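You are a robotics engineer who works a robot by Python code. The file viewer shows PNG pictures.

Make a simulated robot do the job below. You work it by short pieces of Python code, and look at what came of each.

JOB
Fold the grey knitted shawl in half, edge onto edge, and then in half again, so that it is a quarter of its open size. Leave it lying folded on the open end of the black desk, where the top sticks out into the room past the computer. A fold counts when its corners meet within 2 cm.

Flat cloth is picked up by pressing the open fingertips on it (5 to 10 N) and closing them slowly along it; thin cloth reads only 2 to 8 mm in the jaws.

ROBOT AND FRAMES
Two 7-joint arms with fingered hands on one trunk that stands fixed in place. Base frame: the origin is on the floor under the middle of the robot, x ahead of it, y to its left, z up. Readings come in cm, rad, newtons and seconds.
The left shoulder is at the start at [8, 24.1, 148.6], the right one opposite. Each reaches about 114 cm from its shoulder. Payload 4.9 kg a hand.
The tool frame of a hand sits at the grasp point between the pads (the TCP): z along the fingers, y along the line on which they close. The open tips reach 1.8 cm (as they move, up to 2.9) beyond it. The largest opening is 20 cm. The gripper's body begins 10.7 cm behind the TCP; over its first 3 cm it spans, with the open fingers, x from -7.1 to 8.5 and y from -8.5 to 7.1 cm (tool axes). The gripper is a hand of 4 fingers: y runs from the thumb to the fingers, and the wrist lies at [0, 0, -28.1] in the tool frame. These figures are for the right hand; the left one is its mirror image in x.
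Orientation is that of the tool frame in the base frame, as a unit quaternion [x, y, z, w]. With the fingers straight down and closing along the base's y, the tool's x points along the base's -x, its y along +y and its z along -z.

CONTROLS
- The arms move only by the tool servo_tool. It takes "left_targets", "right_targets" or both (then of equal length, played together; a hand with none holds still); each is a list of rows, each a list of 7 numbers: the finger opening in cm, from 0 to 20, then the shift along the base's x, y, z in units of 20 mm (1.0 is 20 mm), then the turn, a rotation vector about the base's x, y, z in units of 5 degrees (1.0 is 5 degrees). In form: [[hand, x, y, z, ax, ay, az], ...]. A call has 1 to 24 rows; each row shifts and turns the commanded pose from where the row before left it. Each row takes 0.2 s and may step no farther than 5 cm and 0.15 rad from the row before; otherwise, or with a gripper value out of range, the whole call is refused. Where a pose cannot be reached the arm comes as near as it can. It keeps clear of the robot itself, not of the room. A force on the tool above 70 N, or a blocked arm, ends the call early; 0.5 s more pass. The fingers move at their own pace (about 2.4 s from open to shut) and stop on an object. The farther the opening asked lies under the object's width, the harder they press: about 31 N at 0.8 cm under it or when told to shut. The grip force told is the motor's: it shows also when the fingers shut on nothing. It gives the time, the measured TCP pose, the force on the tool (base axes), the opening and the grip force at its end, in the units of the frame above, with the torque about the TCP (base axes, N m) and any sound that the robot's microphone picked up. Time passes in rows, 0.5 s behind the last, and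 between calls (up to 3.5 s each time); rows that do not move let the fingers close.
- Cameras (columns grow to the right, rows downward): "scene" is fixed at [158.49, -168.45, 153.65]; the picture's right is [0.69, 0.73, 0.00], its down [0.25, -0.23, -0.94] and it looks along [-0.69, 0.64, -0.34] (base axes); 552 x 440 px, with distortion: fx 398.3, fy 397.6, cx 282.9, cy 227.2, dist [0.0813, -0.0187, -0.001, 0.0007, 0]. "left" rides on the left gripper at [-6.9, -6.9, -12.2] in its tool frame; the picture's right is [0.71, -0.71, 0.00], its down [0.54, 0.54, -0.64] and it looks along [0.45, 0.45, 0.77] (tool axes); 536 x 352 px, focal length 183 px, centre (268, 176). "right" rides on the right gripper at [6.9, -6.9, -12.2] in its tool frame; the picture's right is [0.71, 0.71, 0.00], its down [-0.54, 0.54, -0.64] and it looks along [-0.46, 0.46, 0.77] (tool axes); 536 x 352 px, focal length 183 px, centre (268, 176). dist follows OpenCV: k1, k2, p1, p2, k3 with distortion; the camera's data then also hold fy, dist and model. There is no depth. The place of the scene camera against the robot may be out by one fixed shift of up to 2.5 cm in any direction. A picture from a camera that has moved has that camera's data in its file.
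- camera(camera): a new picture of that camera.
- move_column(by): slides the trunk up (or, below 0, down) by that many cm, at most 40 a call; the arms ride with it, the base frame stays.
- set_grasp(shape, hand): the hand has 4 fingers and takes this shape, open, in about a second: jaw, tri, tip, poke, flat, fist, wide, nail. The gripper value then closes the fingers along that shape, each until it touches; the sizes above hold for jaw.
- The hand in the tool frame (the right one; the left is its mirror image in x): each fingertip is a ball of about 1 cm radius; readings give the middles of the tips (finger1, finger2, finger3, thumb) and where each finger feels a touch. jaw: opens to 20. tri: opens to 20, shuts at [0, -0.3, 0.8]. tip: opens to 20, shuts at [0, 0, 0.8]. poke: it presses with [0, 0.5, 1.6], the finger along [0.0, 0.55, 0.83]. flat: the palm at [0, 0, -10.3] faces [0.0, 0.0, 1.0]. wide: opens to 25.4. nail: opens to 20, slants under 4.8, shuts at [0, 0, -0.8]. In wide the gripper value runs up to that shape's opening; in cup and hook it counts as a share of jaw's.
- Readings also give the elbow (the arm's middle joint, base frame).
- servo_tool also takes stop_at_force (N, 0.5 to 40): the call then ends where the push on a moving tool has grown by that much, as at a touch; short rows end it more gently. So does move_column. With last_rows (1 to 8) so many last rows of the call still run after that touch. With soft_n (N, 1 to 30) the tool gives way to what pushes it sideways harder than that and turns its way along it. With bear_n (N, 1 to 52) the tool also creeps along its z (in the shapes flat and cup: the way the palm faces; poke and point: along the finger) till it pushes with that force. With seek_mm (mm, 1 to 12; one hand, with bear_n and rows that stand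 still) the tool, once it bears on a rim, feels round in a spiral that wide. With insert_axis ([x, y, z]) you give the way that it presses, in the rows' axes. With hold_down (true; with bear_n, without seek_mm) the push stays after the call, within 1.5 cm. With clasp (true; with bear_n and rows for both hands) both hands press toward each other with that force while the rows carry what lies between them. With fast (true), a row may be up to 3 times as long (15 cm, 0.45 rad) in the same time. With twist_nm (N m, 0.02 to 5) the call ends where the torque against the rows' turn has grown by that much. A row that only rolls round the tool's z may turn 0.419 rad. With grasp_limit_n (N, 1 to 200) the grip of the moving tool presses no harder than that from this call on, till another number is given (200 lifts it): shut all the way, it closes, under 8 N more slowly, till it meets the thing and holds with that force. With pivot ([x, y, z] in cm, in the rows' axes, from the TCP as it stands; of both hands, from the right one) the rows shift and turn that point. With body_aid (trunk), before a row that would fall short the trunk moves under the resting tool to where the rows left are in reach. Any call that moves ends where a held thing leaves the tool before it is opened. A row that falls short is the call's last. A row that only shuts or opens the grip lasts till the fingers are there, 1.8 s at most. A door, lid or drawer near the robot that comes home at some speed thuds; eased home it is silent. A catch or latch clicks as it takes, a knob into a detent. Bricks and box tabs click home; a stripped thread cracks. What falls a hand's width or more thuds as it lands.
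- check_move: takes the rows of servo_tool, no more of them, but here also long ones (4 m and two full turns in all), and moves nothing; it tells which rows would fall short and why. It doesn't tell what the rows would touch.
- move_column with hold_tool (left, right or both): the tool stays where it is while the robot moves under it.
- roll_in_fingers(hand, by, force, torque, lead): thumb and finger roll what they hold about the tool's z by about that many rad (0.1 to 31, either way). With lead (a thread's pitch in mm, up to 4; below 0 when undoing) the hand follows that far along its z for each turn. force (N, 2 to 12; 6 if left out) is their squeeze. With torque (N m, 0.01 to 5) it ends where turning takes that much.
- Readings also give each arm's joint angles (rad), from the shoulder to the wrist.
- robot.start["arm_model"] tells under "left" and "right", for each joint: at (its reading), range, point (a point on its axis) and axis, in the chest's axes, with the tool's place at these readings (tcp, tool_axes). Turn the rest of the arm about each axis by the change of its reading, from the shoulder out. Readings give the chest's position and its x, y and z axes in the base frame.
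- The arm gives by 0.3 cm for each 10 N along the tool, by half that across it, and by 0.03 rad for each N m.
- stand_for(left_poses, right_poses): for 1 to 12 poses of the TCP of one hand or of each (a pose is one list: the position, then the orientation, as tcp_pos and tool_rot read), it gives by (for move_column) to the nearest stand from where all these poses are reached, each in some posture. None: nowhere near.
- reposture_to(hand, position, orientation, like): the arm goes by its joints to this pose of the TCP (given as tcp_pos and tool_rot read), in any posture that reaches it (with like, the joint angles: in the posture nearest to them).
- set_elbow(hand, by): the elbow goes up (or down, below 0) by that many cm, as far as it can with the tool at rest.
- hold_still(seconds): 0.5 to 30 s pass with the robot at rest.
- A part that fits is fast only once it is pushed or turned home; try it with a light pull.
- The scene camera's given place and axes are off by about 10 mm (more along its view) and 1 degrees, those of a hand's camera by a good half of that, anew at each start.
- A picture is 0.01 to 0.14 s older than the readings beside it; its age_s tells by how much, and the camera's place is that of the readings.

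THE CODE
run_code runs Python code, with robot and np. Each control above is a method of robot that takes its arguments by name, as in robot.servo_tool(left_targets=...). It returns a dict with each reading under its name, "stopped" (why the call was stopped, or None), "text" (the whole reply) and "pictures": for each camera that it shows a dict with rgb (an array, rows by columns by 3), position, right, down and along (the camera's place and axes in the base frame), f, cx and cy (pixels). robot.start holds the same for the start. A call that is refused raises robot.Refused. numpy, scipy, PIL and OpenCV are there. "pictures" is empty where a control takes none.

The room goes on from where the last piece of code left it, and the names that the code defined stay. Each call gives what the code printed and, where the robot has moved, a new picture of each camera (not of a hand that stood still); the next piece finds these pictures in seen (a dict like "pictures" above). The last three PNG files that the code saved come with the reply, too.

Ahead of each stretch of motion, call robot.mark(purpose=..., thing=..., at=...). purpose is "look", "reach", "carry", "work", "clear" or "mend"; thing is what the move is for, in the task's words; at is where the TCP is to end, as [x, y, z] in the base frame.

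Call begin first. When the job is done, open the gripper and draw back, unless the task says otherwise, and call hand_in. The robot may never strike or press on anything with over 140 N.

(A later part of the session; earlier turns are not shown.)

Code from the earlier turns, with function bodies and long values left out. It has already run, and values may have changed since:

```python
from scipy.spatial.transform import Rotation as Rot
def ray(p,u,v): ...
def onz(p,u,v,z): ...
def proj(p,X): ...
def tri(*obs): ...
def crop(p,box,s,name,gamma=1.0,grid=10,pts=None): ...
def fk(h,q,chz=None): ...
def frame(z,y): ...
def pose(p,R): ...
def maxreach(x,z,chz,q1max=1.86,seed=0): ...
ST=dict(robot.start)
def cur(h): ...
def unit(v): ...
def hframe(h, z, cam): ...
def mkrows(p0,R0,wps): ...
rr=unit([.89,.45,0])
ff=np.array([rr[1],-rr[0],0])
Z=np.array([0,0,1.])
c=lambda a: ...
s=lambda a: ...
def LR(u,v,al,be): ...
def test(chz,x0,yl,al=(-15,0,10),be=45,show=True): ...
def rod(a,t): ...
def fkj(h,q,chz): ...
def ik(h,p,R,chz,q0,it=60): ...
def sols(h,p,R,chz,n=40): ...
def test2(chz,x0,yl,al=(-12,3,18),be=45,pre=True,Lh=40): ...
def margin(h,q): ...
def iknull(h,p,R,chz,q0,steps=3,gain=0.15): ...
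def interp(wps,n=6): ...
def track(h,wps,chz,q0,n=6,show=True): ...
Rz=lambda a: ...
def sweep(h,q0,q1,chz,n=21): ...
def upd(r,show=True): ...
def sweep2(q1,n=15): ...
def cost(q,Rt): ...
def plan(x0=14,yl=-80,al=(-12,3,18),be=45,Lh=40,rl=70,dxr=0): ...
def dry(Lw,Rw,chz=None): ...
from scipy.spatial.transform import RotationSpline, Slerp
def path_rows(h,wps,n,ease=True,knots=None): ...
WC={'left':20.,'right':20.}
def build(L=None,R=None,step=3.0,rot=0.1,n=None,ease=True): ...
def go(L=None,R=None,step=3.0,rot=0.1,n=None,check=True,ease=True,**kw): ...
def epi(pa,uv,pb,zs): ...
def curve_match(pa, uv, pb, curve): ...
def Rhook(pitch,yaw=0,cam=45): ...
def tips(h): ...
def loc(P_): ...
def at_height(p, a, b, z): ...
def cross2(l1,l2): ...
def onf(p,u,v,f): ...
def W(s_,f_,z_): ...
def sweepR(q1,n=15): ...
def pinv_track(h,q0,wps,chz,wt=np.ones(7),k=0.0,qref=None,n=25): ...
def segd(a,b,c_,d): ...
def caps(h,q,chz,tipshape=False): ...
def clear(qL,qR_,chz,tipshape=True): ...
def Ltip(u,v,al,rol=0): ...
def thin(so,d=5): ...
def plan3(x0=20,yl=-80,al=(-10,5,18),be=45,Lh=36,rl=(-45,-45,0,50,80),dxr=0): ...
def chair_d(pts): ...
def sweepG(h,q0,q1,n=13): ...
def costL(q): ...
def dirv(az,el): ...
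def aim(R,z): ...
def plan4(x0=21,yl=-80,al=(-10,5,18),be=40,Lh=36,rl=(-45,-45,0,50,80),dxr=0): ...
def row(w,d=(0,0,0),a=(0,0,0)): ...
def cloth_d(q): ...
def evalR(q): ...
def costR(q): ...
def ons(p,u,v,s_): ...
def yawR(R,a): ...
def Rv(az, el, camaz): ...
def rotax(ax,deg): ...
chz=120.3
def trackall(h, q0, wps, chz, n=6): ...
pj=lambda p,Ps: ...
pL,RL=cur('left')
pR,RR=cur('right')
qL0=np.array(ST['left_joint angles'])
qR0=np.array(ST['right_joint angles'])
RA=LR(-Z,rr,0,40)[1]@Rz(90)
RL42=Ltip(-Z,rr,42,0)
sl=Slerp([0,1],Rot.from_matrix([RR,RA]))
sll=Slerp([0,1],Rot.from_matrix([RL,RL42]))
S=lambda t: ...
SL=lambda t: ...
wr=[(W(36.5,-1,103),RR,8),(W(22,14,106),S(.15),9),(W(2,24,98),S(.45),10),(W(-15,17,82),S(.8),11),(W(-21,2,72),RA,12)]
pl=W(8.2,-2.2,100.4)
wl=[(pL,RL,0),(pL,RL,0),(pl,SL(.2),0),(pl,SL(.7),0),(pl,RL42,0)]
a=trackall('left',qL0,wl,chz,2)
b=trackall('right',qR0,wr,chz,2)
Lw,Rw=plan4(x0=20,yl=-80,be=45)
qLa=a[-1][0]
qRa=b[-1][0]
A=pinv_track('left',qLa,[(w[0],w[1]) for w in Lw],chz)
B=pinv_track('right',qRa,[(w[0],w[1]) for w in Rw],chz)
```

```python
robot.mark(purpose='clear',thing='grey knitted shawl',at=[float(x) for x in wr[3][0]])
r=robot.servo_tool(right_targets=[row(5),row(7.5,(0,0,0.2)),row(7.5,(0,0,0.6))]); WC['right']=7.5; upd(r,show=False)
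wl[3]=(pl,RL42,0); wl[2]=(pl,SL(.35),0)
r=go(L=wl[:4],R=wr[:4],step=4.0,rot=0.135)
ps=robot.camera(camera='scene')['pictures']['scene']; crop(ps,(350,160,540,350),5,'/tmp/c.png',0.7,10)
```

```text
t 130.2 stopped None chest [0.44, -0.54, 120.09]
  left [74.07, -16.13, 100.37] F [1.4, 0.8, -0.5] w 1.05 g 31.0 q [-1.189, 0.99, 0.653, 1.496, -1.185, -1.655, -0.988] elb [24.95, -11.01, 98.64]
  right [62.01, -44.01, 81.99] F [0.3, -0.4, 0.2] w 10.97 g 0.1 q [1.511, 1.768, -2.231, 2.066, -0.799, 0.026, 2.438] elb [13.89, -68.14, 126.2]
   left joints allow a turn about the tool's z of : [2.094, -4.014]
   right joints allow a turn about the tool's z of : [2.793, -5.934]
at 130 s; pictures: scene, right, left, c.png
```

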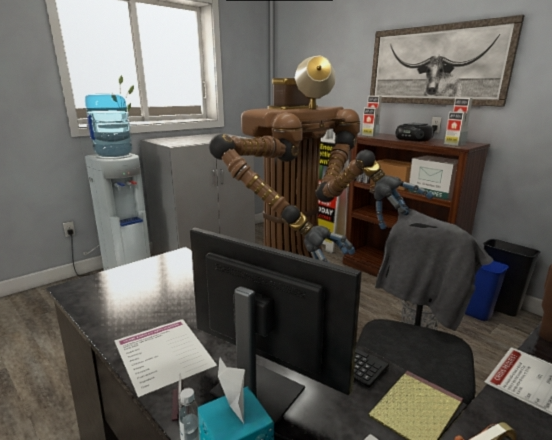

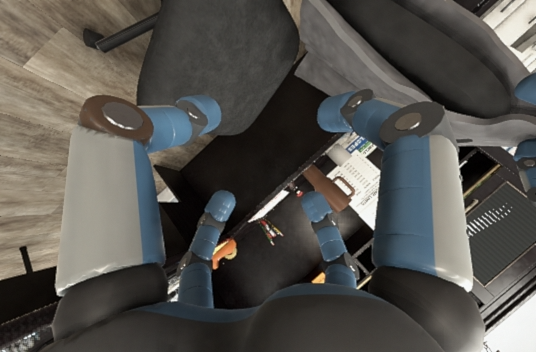

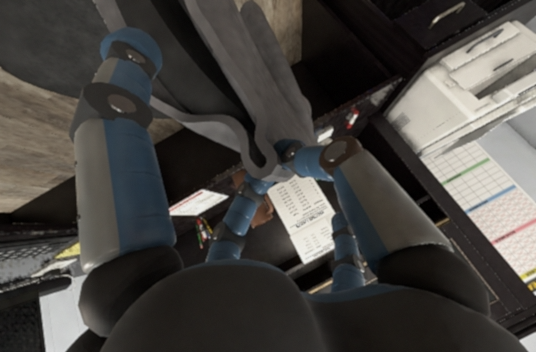

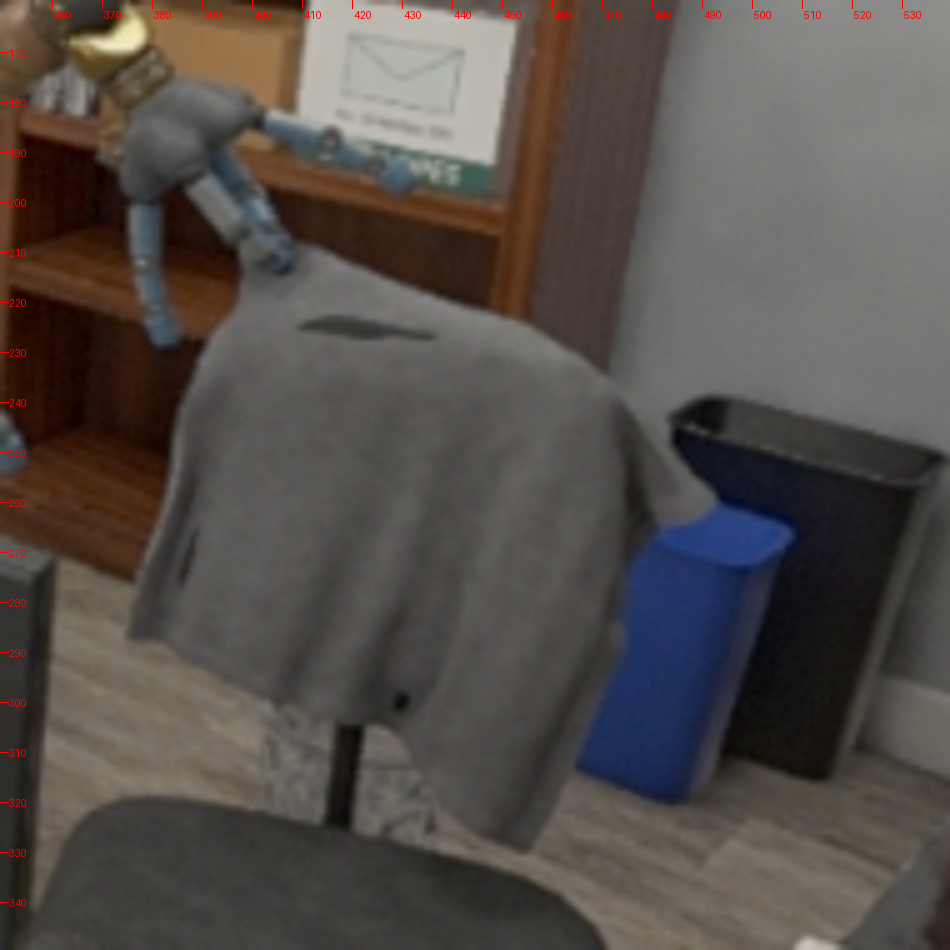

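```python
pL,RL=cur('left'); print(loc(pL))
robot.mark(purpose='mend',thing='grey knitted shawl',at=[float(x) for x in W(8.1,-2.1,97.2)])
d0=(W(8.1,-2.1,0)-pL)*[1,1,0]
rows=[row(0,d0/2+[0,0,-0.5])]*2+[row(0,(0,0,-0.4))]*9
r=robot.servo_tool(left_targets=rows,stop_at_force=3); upd(r); print(loc(cur('left')[0]),[loc(t).round(1) for t in tips('left')])
```

```text
[  8.33  -2.36 100.37]
t 132.5 stopped stopped in row 9 (left hand): the force on the tool changed by as much as was asked; the commanded pose now lies on the row's line, as far along as the tool got chest [0.42, -0.55, 120.09]
  left [73.95, -16.71, 97.2] F [-1.1, -0.5, 1.0] w 1.04 g 16.7 q [-1.194, 0.948, 0.656, 1.489, -1.159, -1.634, -0.946] elb [24.38, -10.19, 96.58]
  right [61.97, -43.96, 81.92] F [-0.2, 0.0, 0.7] w 10.97 g 0.0 q [1.51, 1.77, -2.232, 2.066, -0.799, 0.026, 2.436] elb [13.95, -68.36, 126.3]
   left joints allow a turn about the tool's z of : [2.269, -4.014]
   stopped in row 9 (left hand) : the force on the tool changed by as much as was asked; the commanded pose now lies on the row's line, as far along as the tool got
[ 7.96 -1.9  97.2 ] [array([-0.2, -2. , 89. ]), array([ 8.2, -1.2, 96.8]), array([ 16.9,  -1.9, 104.5]), array([ 8.4, -3.1, 96.7])]
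at 133 s; pictures: scene, left
```

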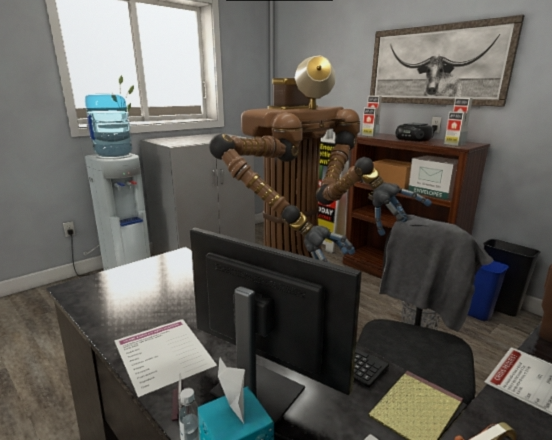

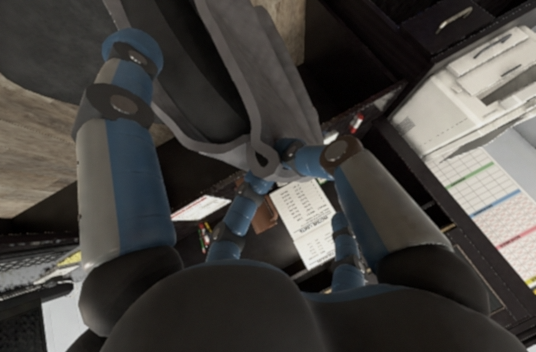

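```python
S3={c_:robot.camera(camera=c_)['pictures'][c_] for c_ in ('left','right','scene')}
crop(S3['left'],(130,20,350,220),5,'/tmp/b.png',0.7,20)
crop(S3['right'],(280,0,536,200),4,'/tmp/a.png',0.7,20)
```

```text
at 133 s; pictures: b.png, a.png
```

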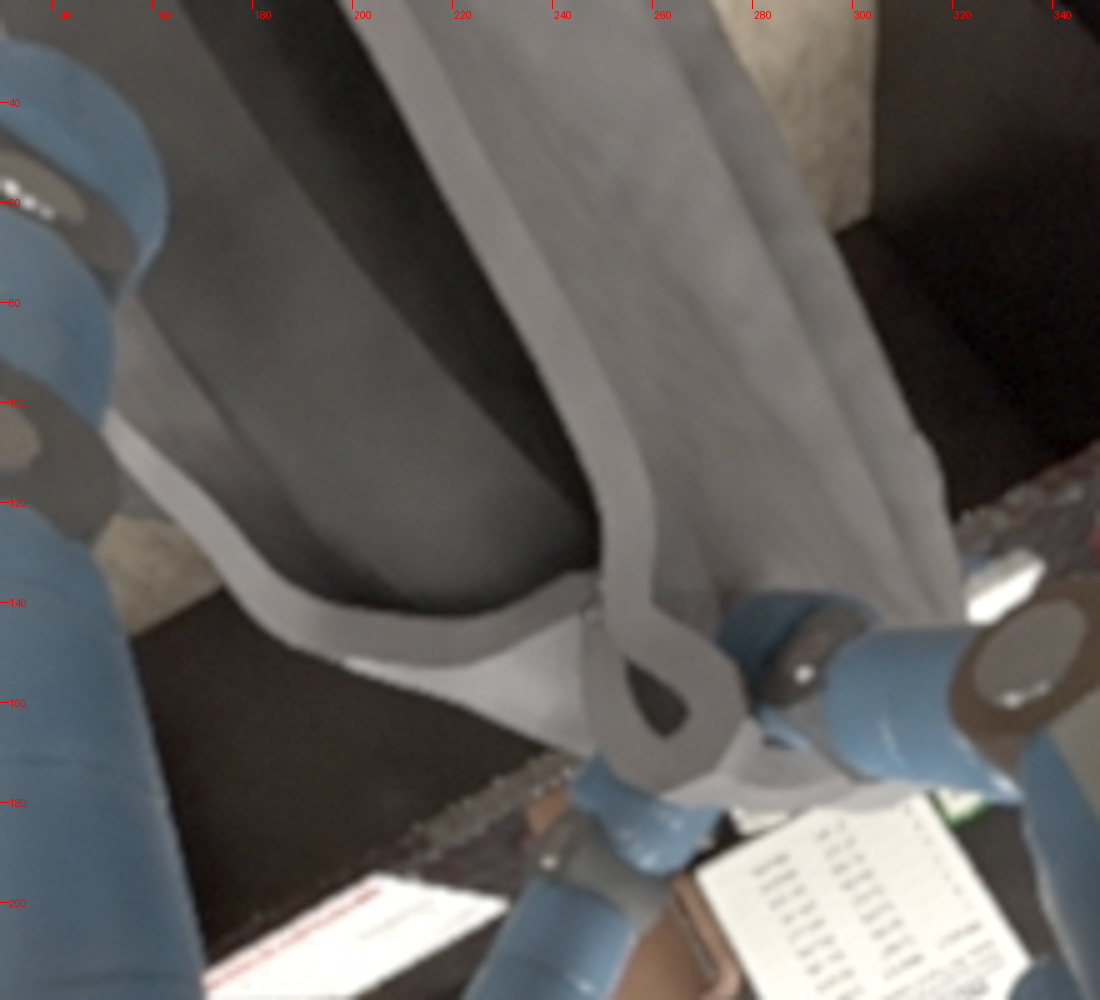

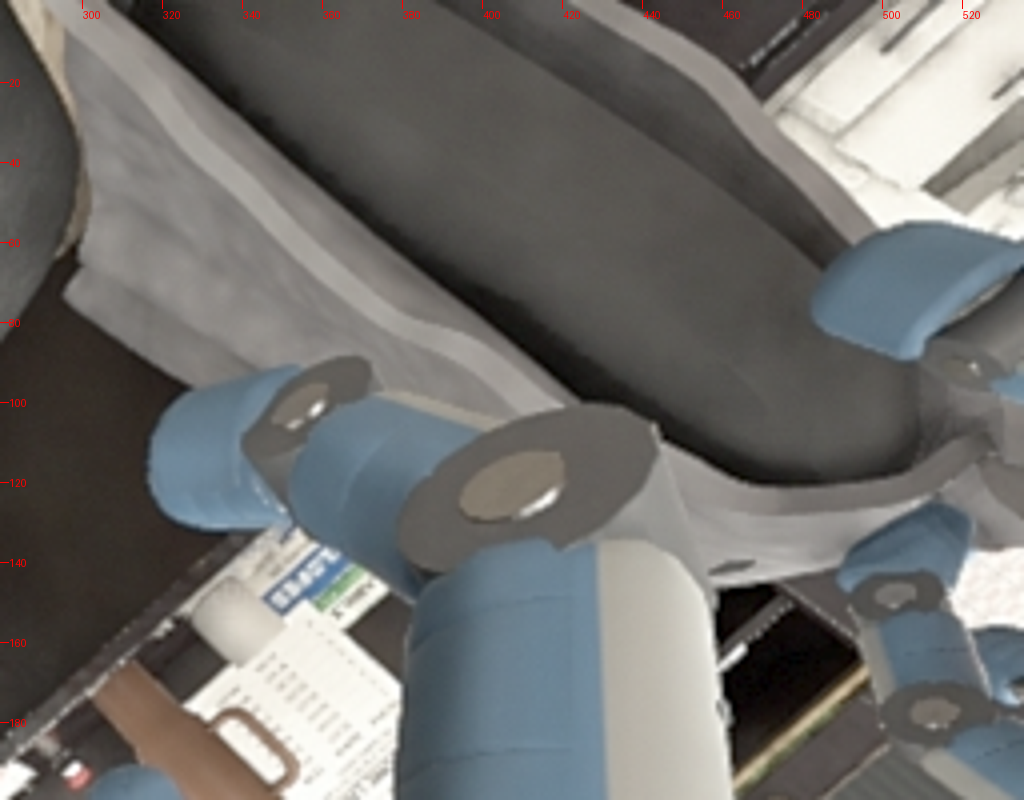

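```python
rows=[row(w) for w in (0.6,1.2,1.8,2.4,3.0,3.6,4.2,4.8,5.2)]
r=robot.servo_tool(left_targets=rows,bear_n=2); WC['left']=5.2; upd(r); print(loc(cur('left')[0]),[loc(t).round(1) for t in tips('left')])
S4={c_:robot.camera(camera=c_)['pictures'][c_] for c_ in ('left','right','scene')}
crop(S4['left'],(130,20,350,220),5,'/tmp/b.png',0.7,20)
crop(S4['scene'],(350,160,540,350),5,'/tmp/c.png',0.7,10)
```

```text
t 136.5 stopped None chest [0.44, -0.54, 120.09]
  left [73.96, -16.72, 97.2] F [0.6, 0.5, -0.4] w 5.27 g 0.0 q [-1.192, 0.948, 0.654, 1.487, -1.159, -1.635, -0.946] elb [24.81, -10.49, 96.79]
  right [61.96, -43.96, 81.94] F [0.9, 0.7, -0.2] w 10.97 g 0.0 q [1.511, 1.77, -2.232, 2.068, -0.799, 0.026, 2.436] elb [13.95, -68.36, 126.3]
   left_mean force : [-1.09, 0.77, 2.29]
   right_mean force : [0.02, -0.08, 0.1]
   left joints allow a turn about the tool's z of : [2.269, -4.014]
[ 7.97 -1.89 97.2 ] [array([-3.5, -1.9, 88.4]), array([ 8.4,  1.7, 96.6]), array([ 17.9,  -1.9, 107.8]), array([ 8.5, -5.5, 96.6])]
at 137 s; pictures: scene, left, b.png, c.png
```

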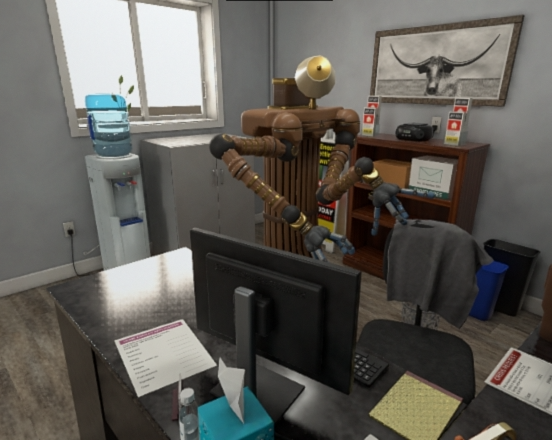

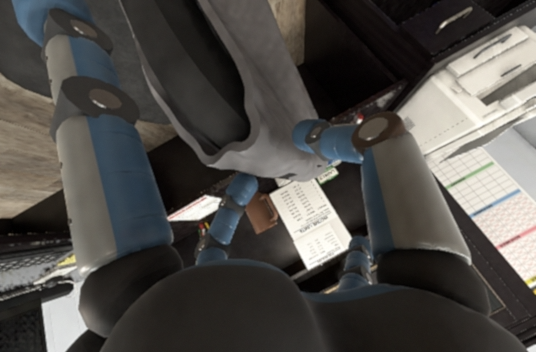

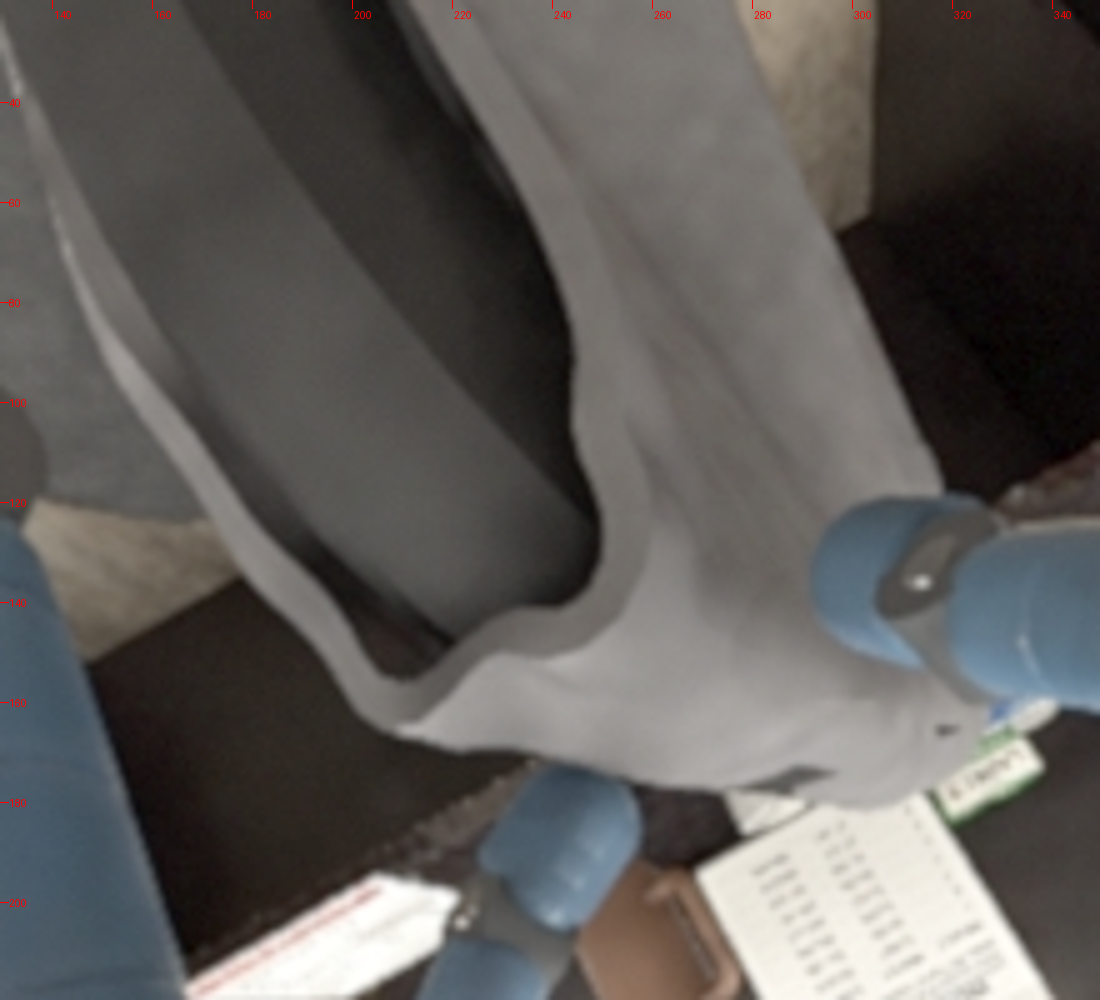

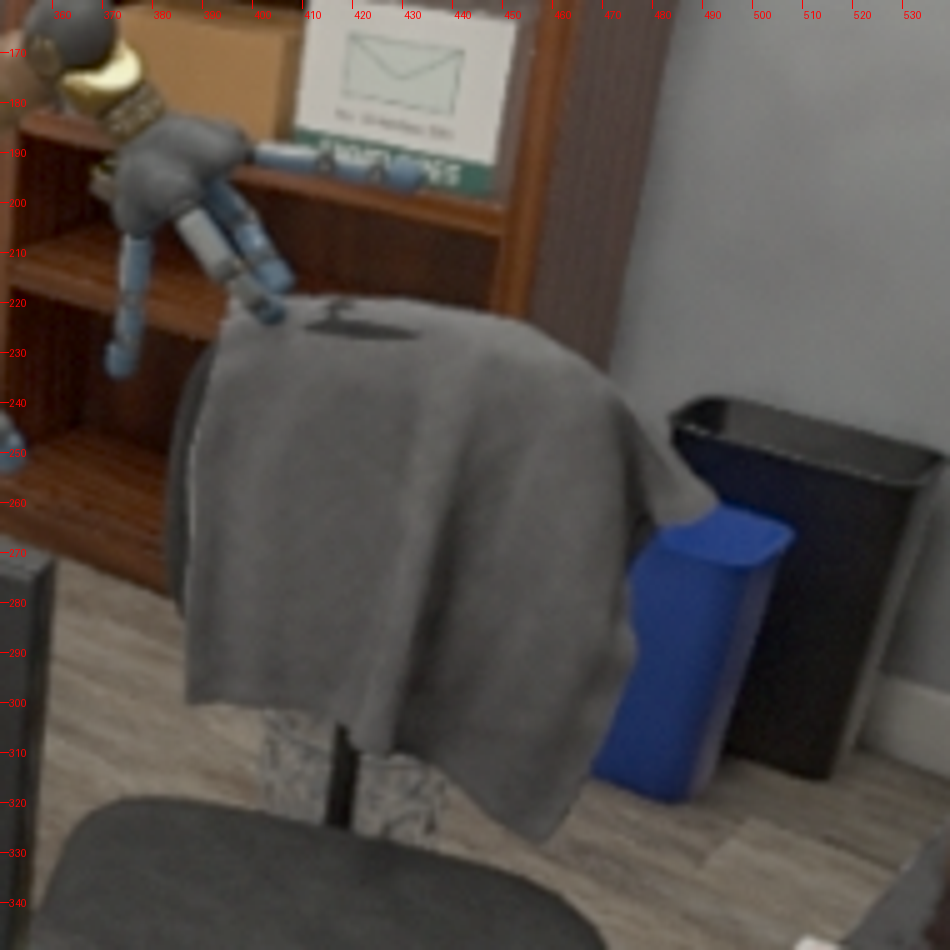

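```python
robot.mark(purpose='reach',thing='near corners of the grey knitted shawl',at=[float(x) for x in W(-21,2,70)])
pR,RR=cur('right'); sl=Slerp([0,1],Rot.from_matrix([RR,RA]))
r=go(R=[(W(-18.5,9,74),sl(.7).as_matrix(),11.5)],step=3.0,rot=0.11,ease=False)
V1=robot.camera(camera='right')['pictures']['right']
r=go(R=[(W(-20.5,1.5,70),RA,12)],step=3.0,rot=0.11)
V2=robot.camera(camera='right')['pictures']['right']
crop(V1,(0,0,536,352),2,'/tmp/a.png',0.7,20); crop(V2,(0,0,536,352),2,'/tmp/b.png',0.7,20)
```

```text
t 139.6 stopped None chest [0.47, -0.46, 119.95]
  left [73.94, -16.73, 97.21] F [-0.2, -0.7, 0.7] w 5.27 g 0.1 q [-1.192, 0.949, 0.654, 1.487, -1.161, -1.637, -0.948] elb [24.44, -10.17, 96.5]
  right [55.11, -38.65, 74.07] F [0.4, 0.5, -0.5] w 11.44 g 0.0 q [1.485, 1.682, -2.44, 2.21, -0.546, -0.295, 2.473] elb [14.68, -68.42, 121.83]
   right joints allow a turn about the tool's z of : [2.269, -5.934]
t 141.1 stopped None chest [0.36, -0.44, 120.05]
  left [73.95, -16.72, 97.21] F [0.7, -0.7, -0.2] w 5.27 g 0.0 q [-1.192, 0.948, 0.654, 1.485, -1.159, -1.635, -0.944] elb [24.58, -10.53, 96.66]
  right [50.33, -32.35, 69.95] F [-0.3, -0.6, -0.3] w 11.93 g 0.1 q [1.51, 1.522, -2.534, 2.295, -0.463, -0.496, 2.403] elb [13.1, -68.57, 114.66]
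   right joints allow a turn about the tool's z of : [1.745, -5.411]
at 141 s; pictures: scene, right, a.png, b.png
```

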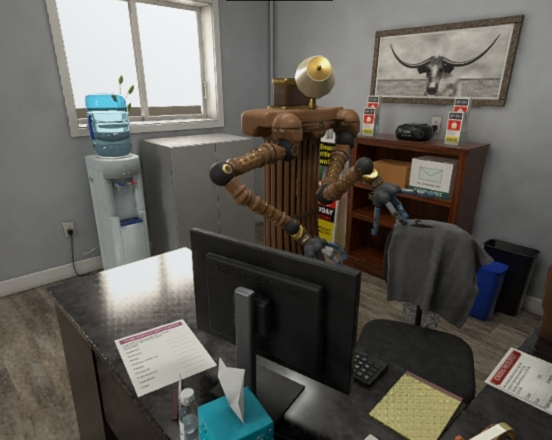

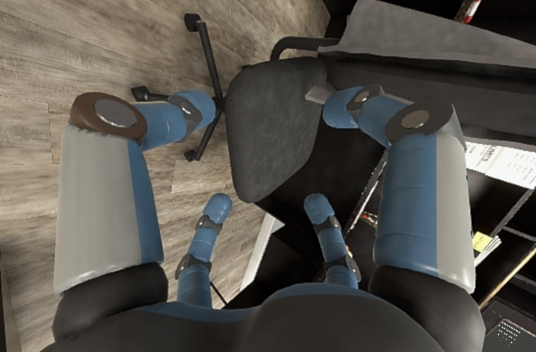

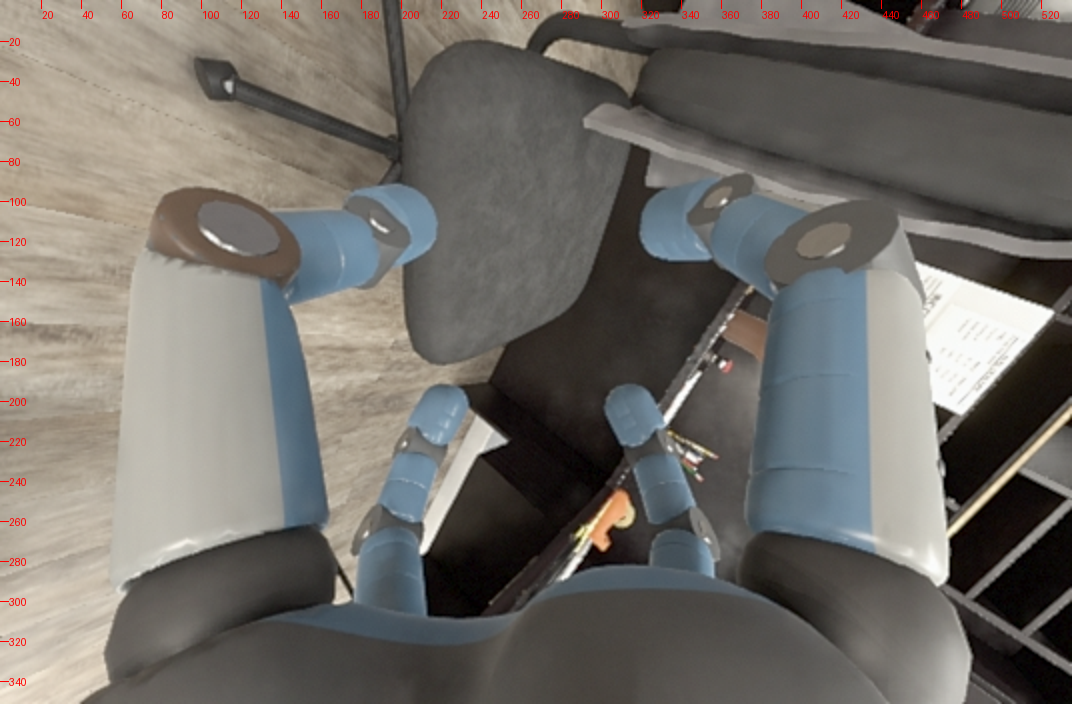

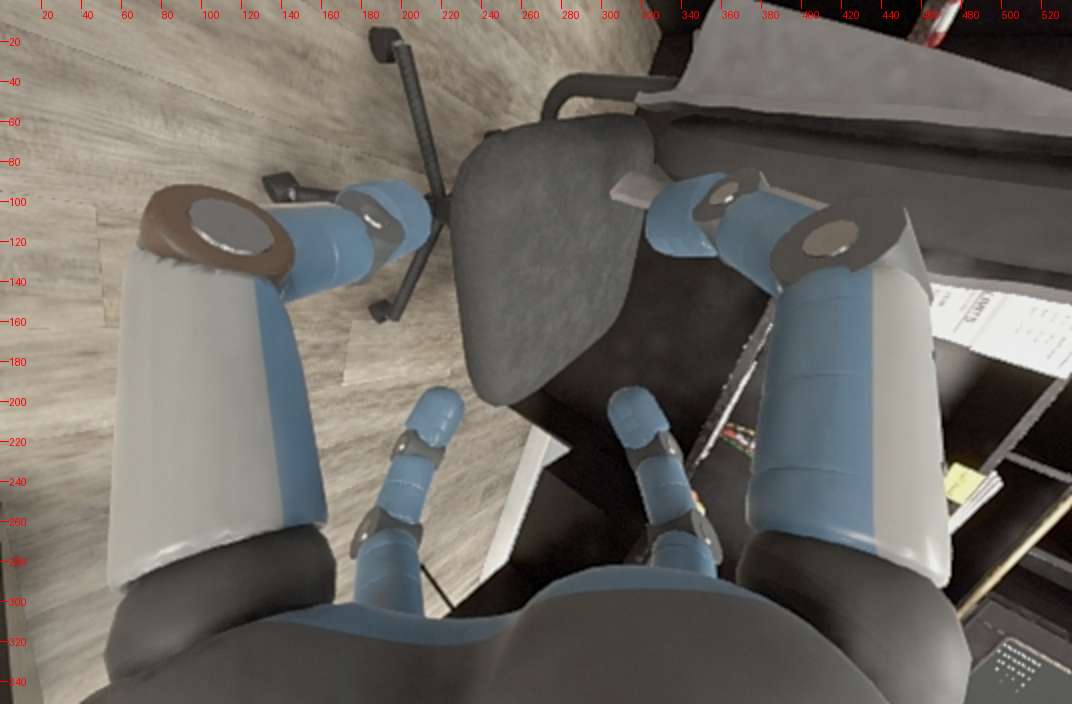

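```python
crop(V1,(280,0,400,100),9,'/tmp/a.png',0.7,10); crop(V2,(290,20,410,120),9,'/tmp/b.png',0.7,10)
ps=robot.camera(camera='scene')['pictures']['scene']; crop(ps,(370,205,450,315),9,'/tmp/c.png',0.7,10)
```

```text
at 141 s; pictures: a.png, b.png, c.png
```

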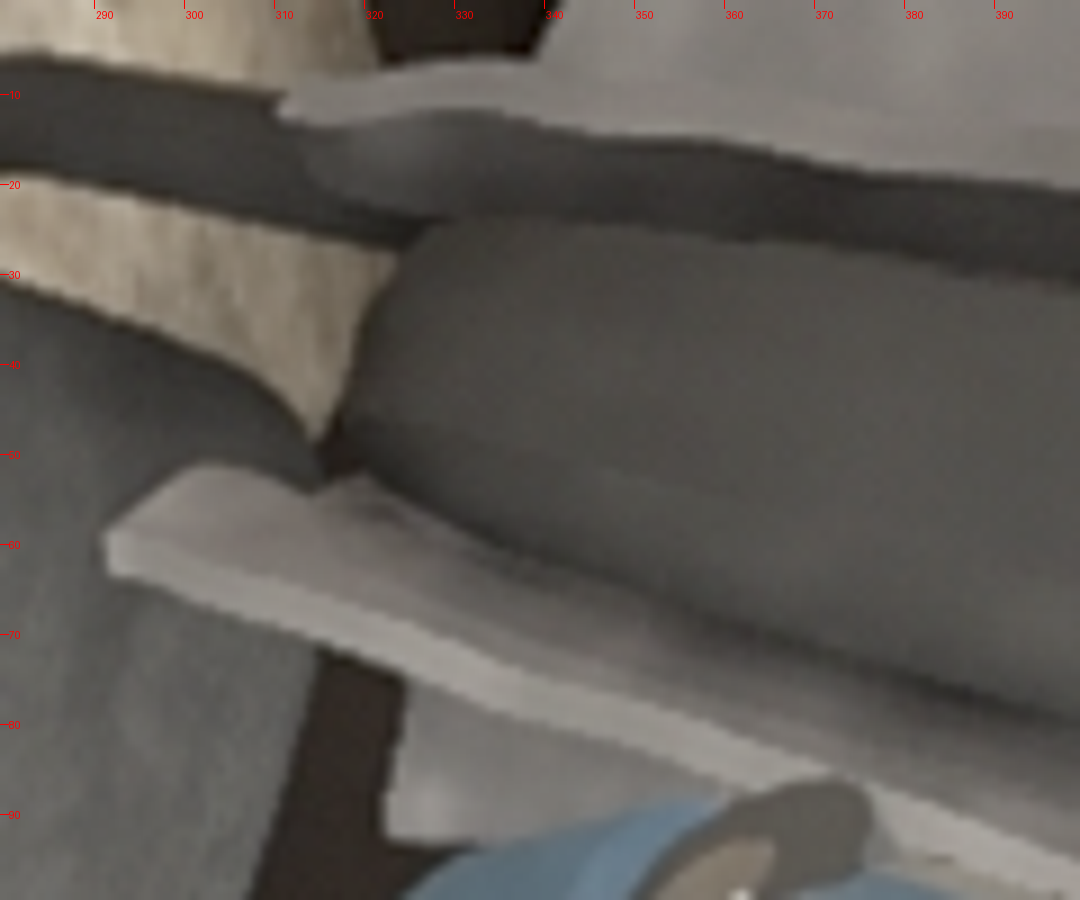

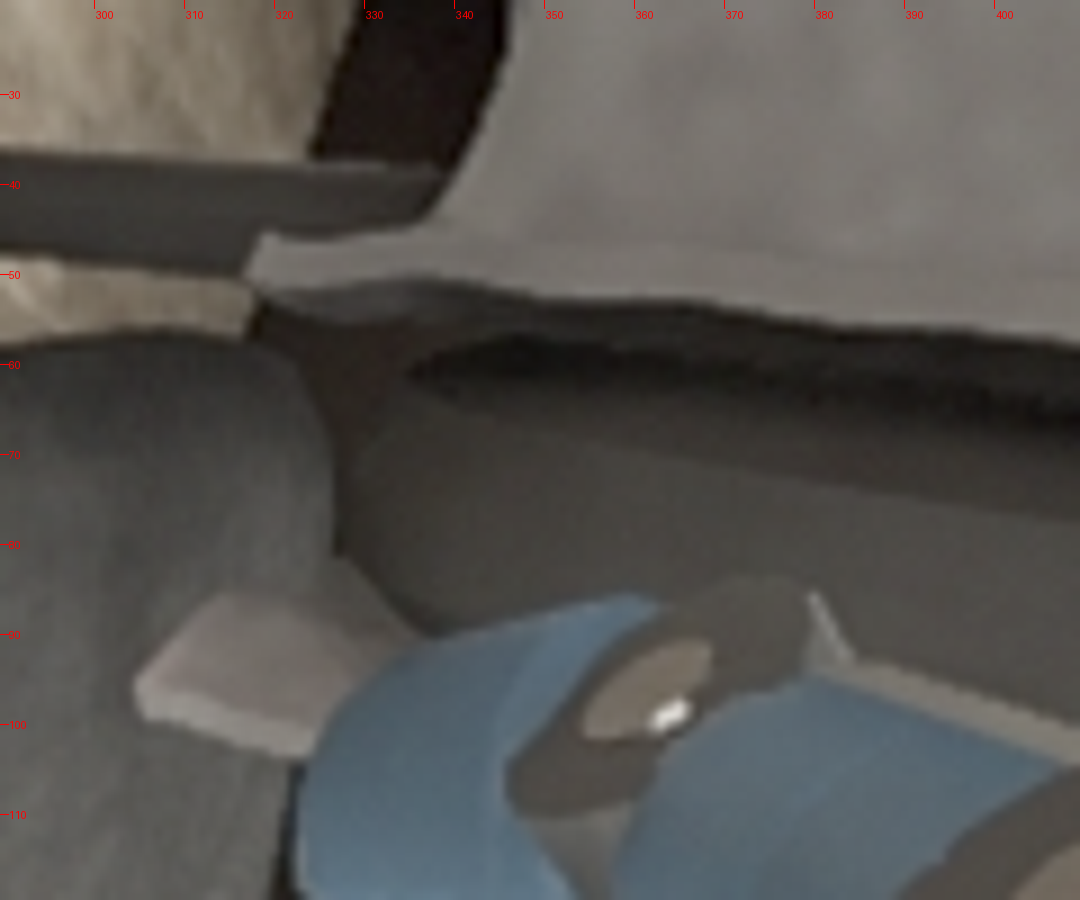

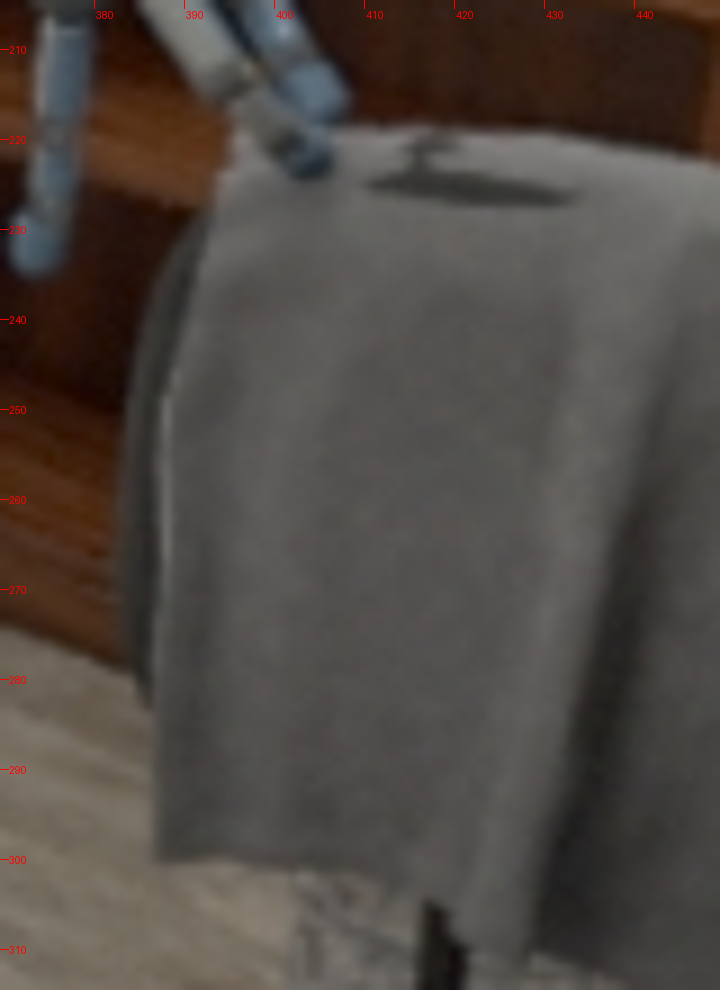

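```python
x,e=tri((V1,291.4,61.2),(V2,305,97.3),(ps,386.8+1,300.2+1.8)); print('A1',loc(x).round(2),np.round(e,2))
x,e=tri((V1,291.4,61.2),(V2,305,97.3)); print('A1 r',loc(x).round(2),np.round(e,2))
x,e=tri((V1,311,10),(V2,317.7,48)); print('A2',loc(x).round(2),np.round(e,2))
print(loc(V1['position']),loc(V2['position']))
crop(S4['right'],(280,0,536,200),4,'/tmp/a.png',0.7,20)
PLf=robot.camera(camera='left')['pictures']['left']; crop(PLf,(100,0,350,220),4,'/tmp/b.png',0.7,20); print(loc(PLf['position']))
```

```text
A1 [ 4.99  3.53 58.87] [0.16 0.19 0.16]
A1 r [ 6.12  3.84 58.12] [0.05 0.05]
A2 [10.44 -4.31 57.16] [0.01 0.01]
[-29.48  -0.17  80.74] [-29.7   -8.48  77.67]
[ -5.19  -8.83 101.71]
at 141 s; pictures: a.png, b.png
```

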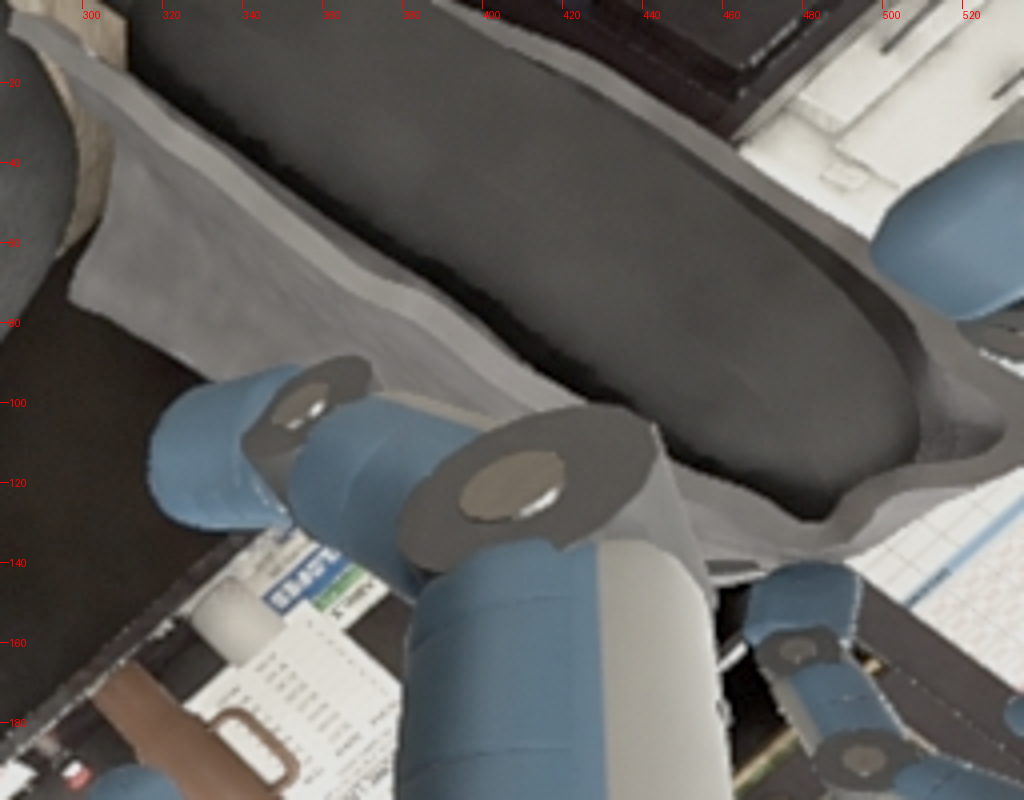

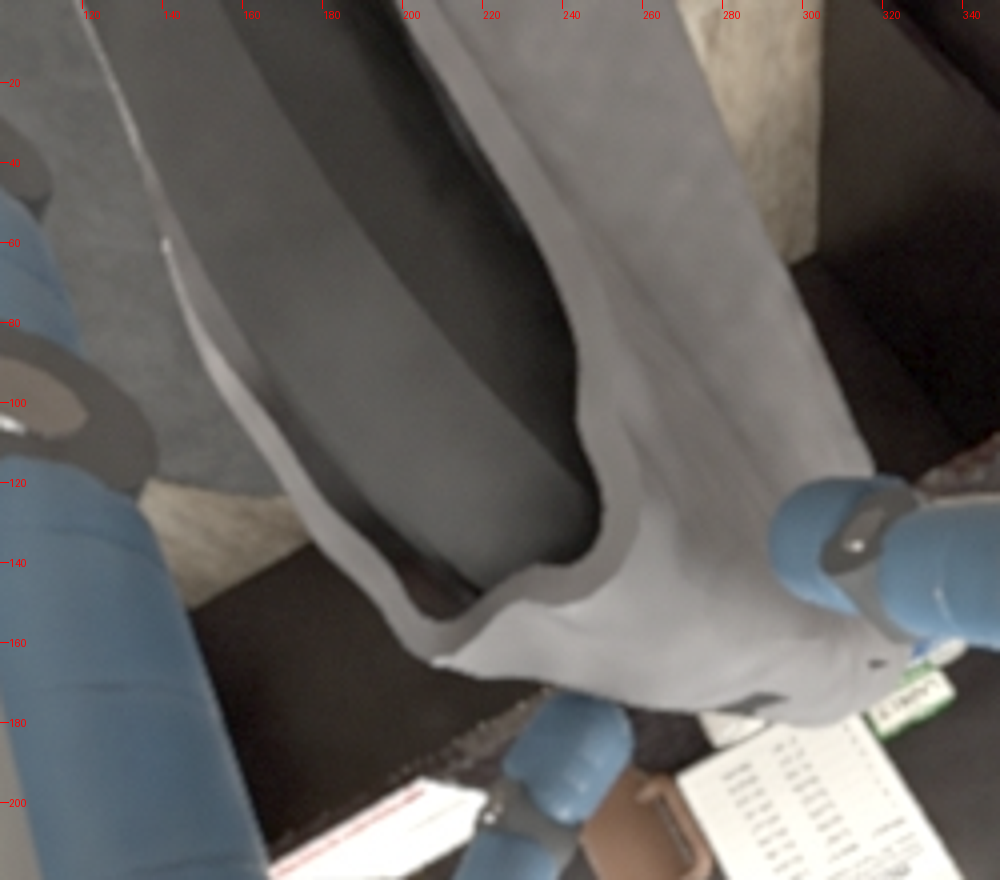

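```python
Lp=np.array([(90,20),(140,160),(170,250),(215,355),(275,450),(330,530),(385,585),(420,635),(450,638),(490,600),(535,580),(580,580),(615,540),(615,490),(597,420),(592,340),(555,250),(490,130),(425,10)])/4+[100,0]-.5
Rp=np.array([(15,25),(100,85),(200,160),(330,265),(420,305),(540,400),(690,490),(760,520),(815,537),(850,520),(890,487),(940,472),(995,455),(1015,420),(975,375),(930,340),(890,280),(800,190),(700,125),(560,50),(470,8)])/4+[280,0]-.5
for i,uv in enumerate(Lp):
    seg=Rp[:9] if i<7 else (Rp[7:14] if i<11 else Rp[11:])
    X_,e,q=curve_match(PLf,uv,S4['right'],seg); print(i,loc(X_).round(1),round(e,2),q.round(0))
print('A1 4 views',loc(tri((V1,291.4,61.2),(V2,305,97.3),(ps,387.8,302),(S4['right'],282.5,5))[0]))
# back edge from left camera and V2
V2b=np.array([(317.7,48),(335,47.5),(360,50),(385,52.5),(410,54),(460,58),(535,63)])
for uv in Lp[-4:]:
    X_,e,q=curve_match(PLf,uv,V2,V2b); print(loc(X_).round(1),round(e,2),q.round(0))
for uv in Rp[-3:]:
    X_,e,q=curve_match(S4['right'],uv,V2,V2b); print(loc(X_).round(1),round(e,2),q.round(0))
```

```text
0 [ 5.4  3.2 68.3] 0.05 [323.  34.]
1 [ 5.   3.3 75.6] 0.08 [356.  61.]
2 [ 4.5  2.9 80.2] 0.01 [382.  75.]
3 [ 4.6  3.  83.9] 0.03 [404.  91.]
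4 [ 4.9  2.8 87.3] 0.04 [425. 106.]
5 [ 5.3  2.5 89.8] 0.03 [442. 116.]
6 [ 5.8  2.2 91.7] 0.01 [455. 123.]
7 [ 5.8  1.8 93.3] 0.0 [470. 130.]
8 [ 6.4  1.7 93.5] 0.0 [470. 130.]
9 [ 4.3 -1.5 95. ] 0.0 [521. 116.]
10 [ 4.6 -2.3 95.2] 0.02 [530. 111.]
11 [ 5.4 -2.7 95.4] 0.02 [530. 110.]
12 [ 5.9 -3.5 95. ] 0.0 [531. 102.]
13 [ 6.2 -3.8 94. ] 0.02 [525.  95.]
14 [ 6.6 -4.1 92.3] 0.02 [512.  84.]
15 [ 6.9 -4.8 90.6] 0.0 [504.  72.]
16 [ 6.7 -5.2 88.5] 0.04 [492.  59.]
17 [ 6.5 -5.5 85.1] 0.03 [470.  41.]
18 [ 6.9 -5.6 80.5] 0.03 [439.  22.]
A1 4 views [ 4.96  3.46 58.88]
[11.4 -3.9 86.4] 0.56 [535.  63.]
[ 9.1 -4.6 85.8] 0.08 [535.  63.]
[ 9.8 -4.5 80.4] 0.01 [474.  59.]
[11.7 -4.3 71.9] 0.0 [403.  54.]
[ 5.3 -5.  82.9] 0.03 [508.  61.]
[ 5.6 -4.9 78. ] 0.05 [451.  57.]
[ 6.  -4.9 74.5] 0.09 [419.  55.]
at 141 s; pictures: none, as the robot has not moved
```

```python
crop(V1,(300,0,345,32),22,'/tmp/a.png',0.5,5); crop(V2,(308,32,353,64),22,'/tmp/b.png',0.5,5)
# front bottom edge
V2f=np.array([(305,95),(309,90),(314,86),(320,85.5),(326,85),(327,81)])
for uv in [(292,58.5),(296,55),(301,51.3),(306,51.3),(314,54)]:
    X_,e,q=curve_match(V1,uv,V2,V2f); X2,e2,q2=curve_match(V1,uv,ps,np.array([(386.8,300.2),(395,300.3),(402,301),(412,302),(416,304)])+[1,1.8])
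    print('front',loc(X_).round(1),round(e,2),loc(X2).round(1),round(e2,2))
for uv,f in (((395.3,219.5),-2.5),((395,223),-1),((393.3,224.5),0),((393.3,224.5),1.8),((392,233),2.3),((388,250),3)):
    print(uv,loc(onf(ps,uv[0]+1,uv[1]+1.8,f)).round(1))
# back edge by V1/V2 for the bias
V1b=np.array([(311,10),(332,9),(345,11),(362,12.5),(380,15.5),(400,17.5),(440,20),(470,24.5),(535,34)])
for uv in [(335,47.5),(360,50),(385,52.5),(410,54),(460,58)]:
    X_,e,q=curve_match(V2,uv,V1,V1b); print('back',loc(X_).round(1),round(e,2))
```

```text
front [ 6.8  3.4 57.8] 0.01 [ 5.   3.3 58.9] 0.01
front [ 7.7  2.8 57.9] 0.01 [ 6.3  2.7 58.8] 0.01
front [ 7.7  2.  58.8] 0.02 [ 7.9  2.  58.7] 0.01
front [ 8.4  1.8 59.5] 0.02 [ 9.6  1.9 58.9] 0.03
front [10.6  2.  60.2] 0.02 [12.3  2.1 59.3] 0.02
(395.3, 219.5) [ 4.9 -2.5 96.2]
(395, 223) [ 5.  -1.  95.1]
(393.3, 224.5) [ 4.4  0.  94.7]
(393.3, 224.5) [ 4.5  1.8 95.3]
(392, 233) [ 4.4  2.3 91.5]
(388, 250) [ 3.5  3.  83.6]
back [ 9.5 -4.7 61. ] 0.03
back [ 8.4 -4.7 65.9] 0.05
back [ 8.2 -4.7 69.9] 0.02
back [ 8.  -4.7 73.3] 0.07
back [ 6.6 -4.8 78.9] 0.01
at 141 s; pictures: a.png, b.png
```

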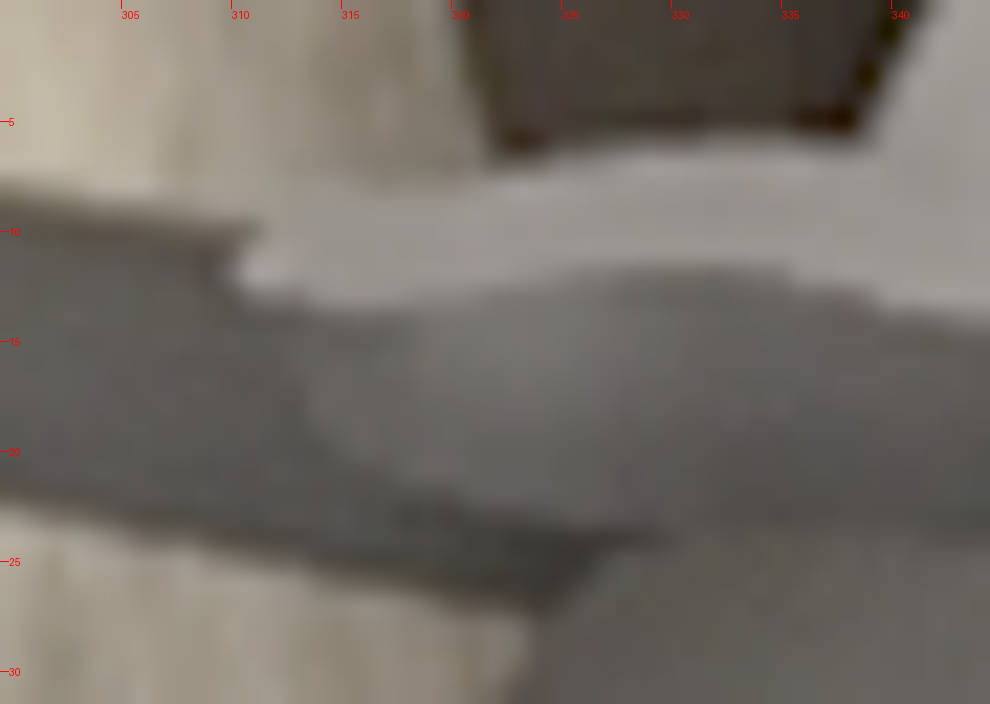

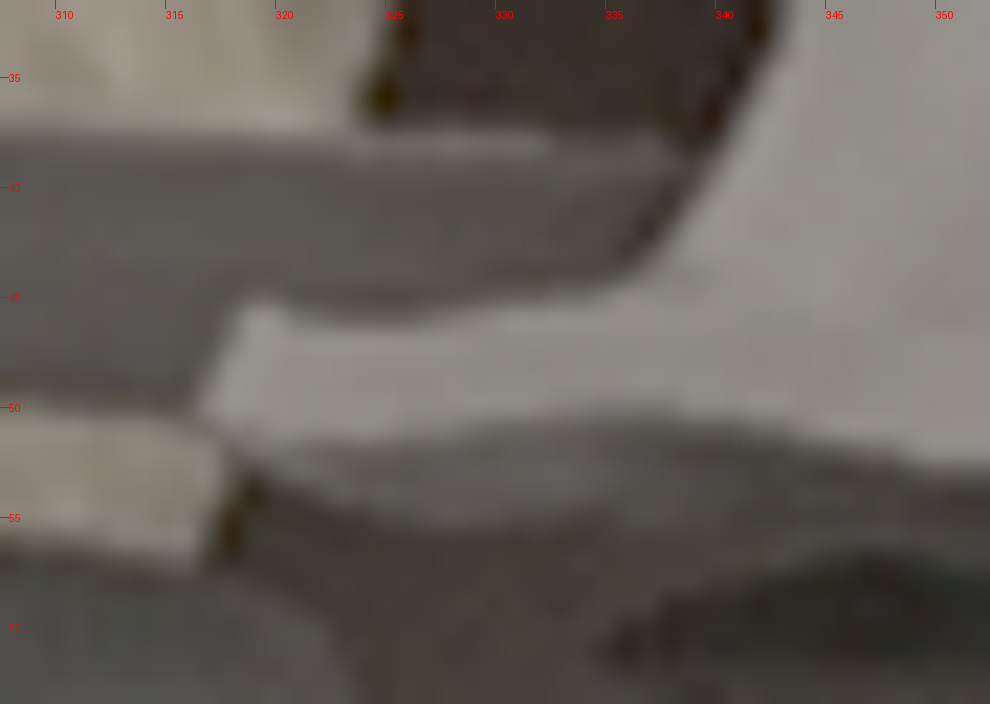

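```python
x,e=tri((ps,411,226.8),(PLf,279,177),(S4['right'],455,141)); print('streak near end',loc(x).round(1),np.round(e,2))
x,e=tri((ps,411,226.8),(PLf,279,177)); print('streak near end',loc(x).round(1),np.round(e,2))
x,e=tri((ps,435,228.3),(PLf,296,174)); print('streak far end',loc(x).round(1),np.round(e,2))
# where do hypothetical rim sections fall in the left and right pictures
def sec(s_,fc,top,hw=2.4,r=1.5):
    o=[]
    for a in np.linspace(0,90,4): o.append(W(s_,fc+hw-r+r*c(a),top-r+r*s(a)))
    for a in np.linspace(90,180,4): o.append(W(s_,fc-hw+r+r*c(a),top-r+r*s(a)))
    return o
pts=sec(4.5,-0.7,92.6)+sec(8.4,-0.7,95.0)+[W(1,-0.7+d,z) for d in (-2.4,2.4) for z in (88,84)]
crop(PLf,(130,20,350,220),5,'/tmp/b.png',0.6,20,pj(PLf,pts))
crop(S4['right'],(380,0,536,170),6,'/tmp/a.png',0.6,20,pj(S4['right'],pts))
crop(V1,(380,0,536,170),6,'/tmp/c.png',0.6,20,pj(V1,[W(0.8,-0.7+d,z) for d in (-2.4,0,2.4) for z in (88,84,80,76)]))
```

```text
streak near end [12.5  1.2 95.8] [1.25 1.78 1.49]
streak near end [11.7 -0.3 96.2] [1.07 1.07]
streak far end [20.7  0.8 96. ] [0.03 0.03]
at 141 s; pictures: b.png, a.png, c.png
```

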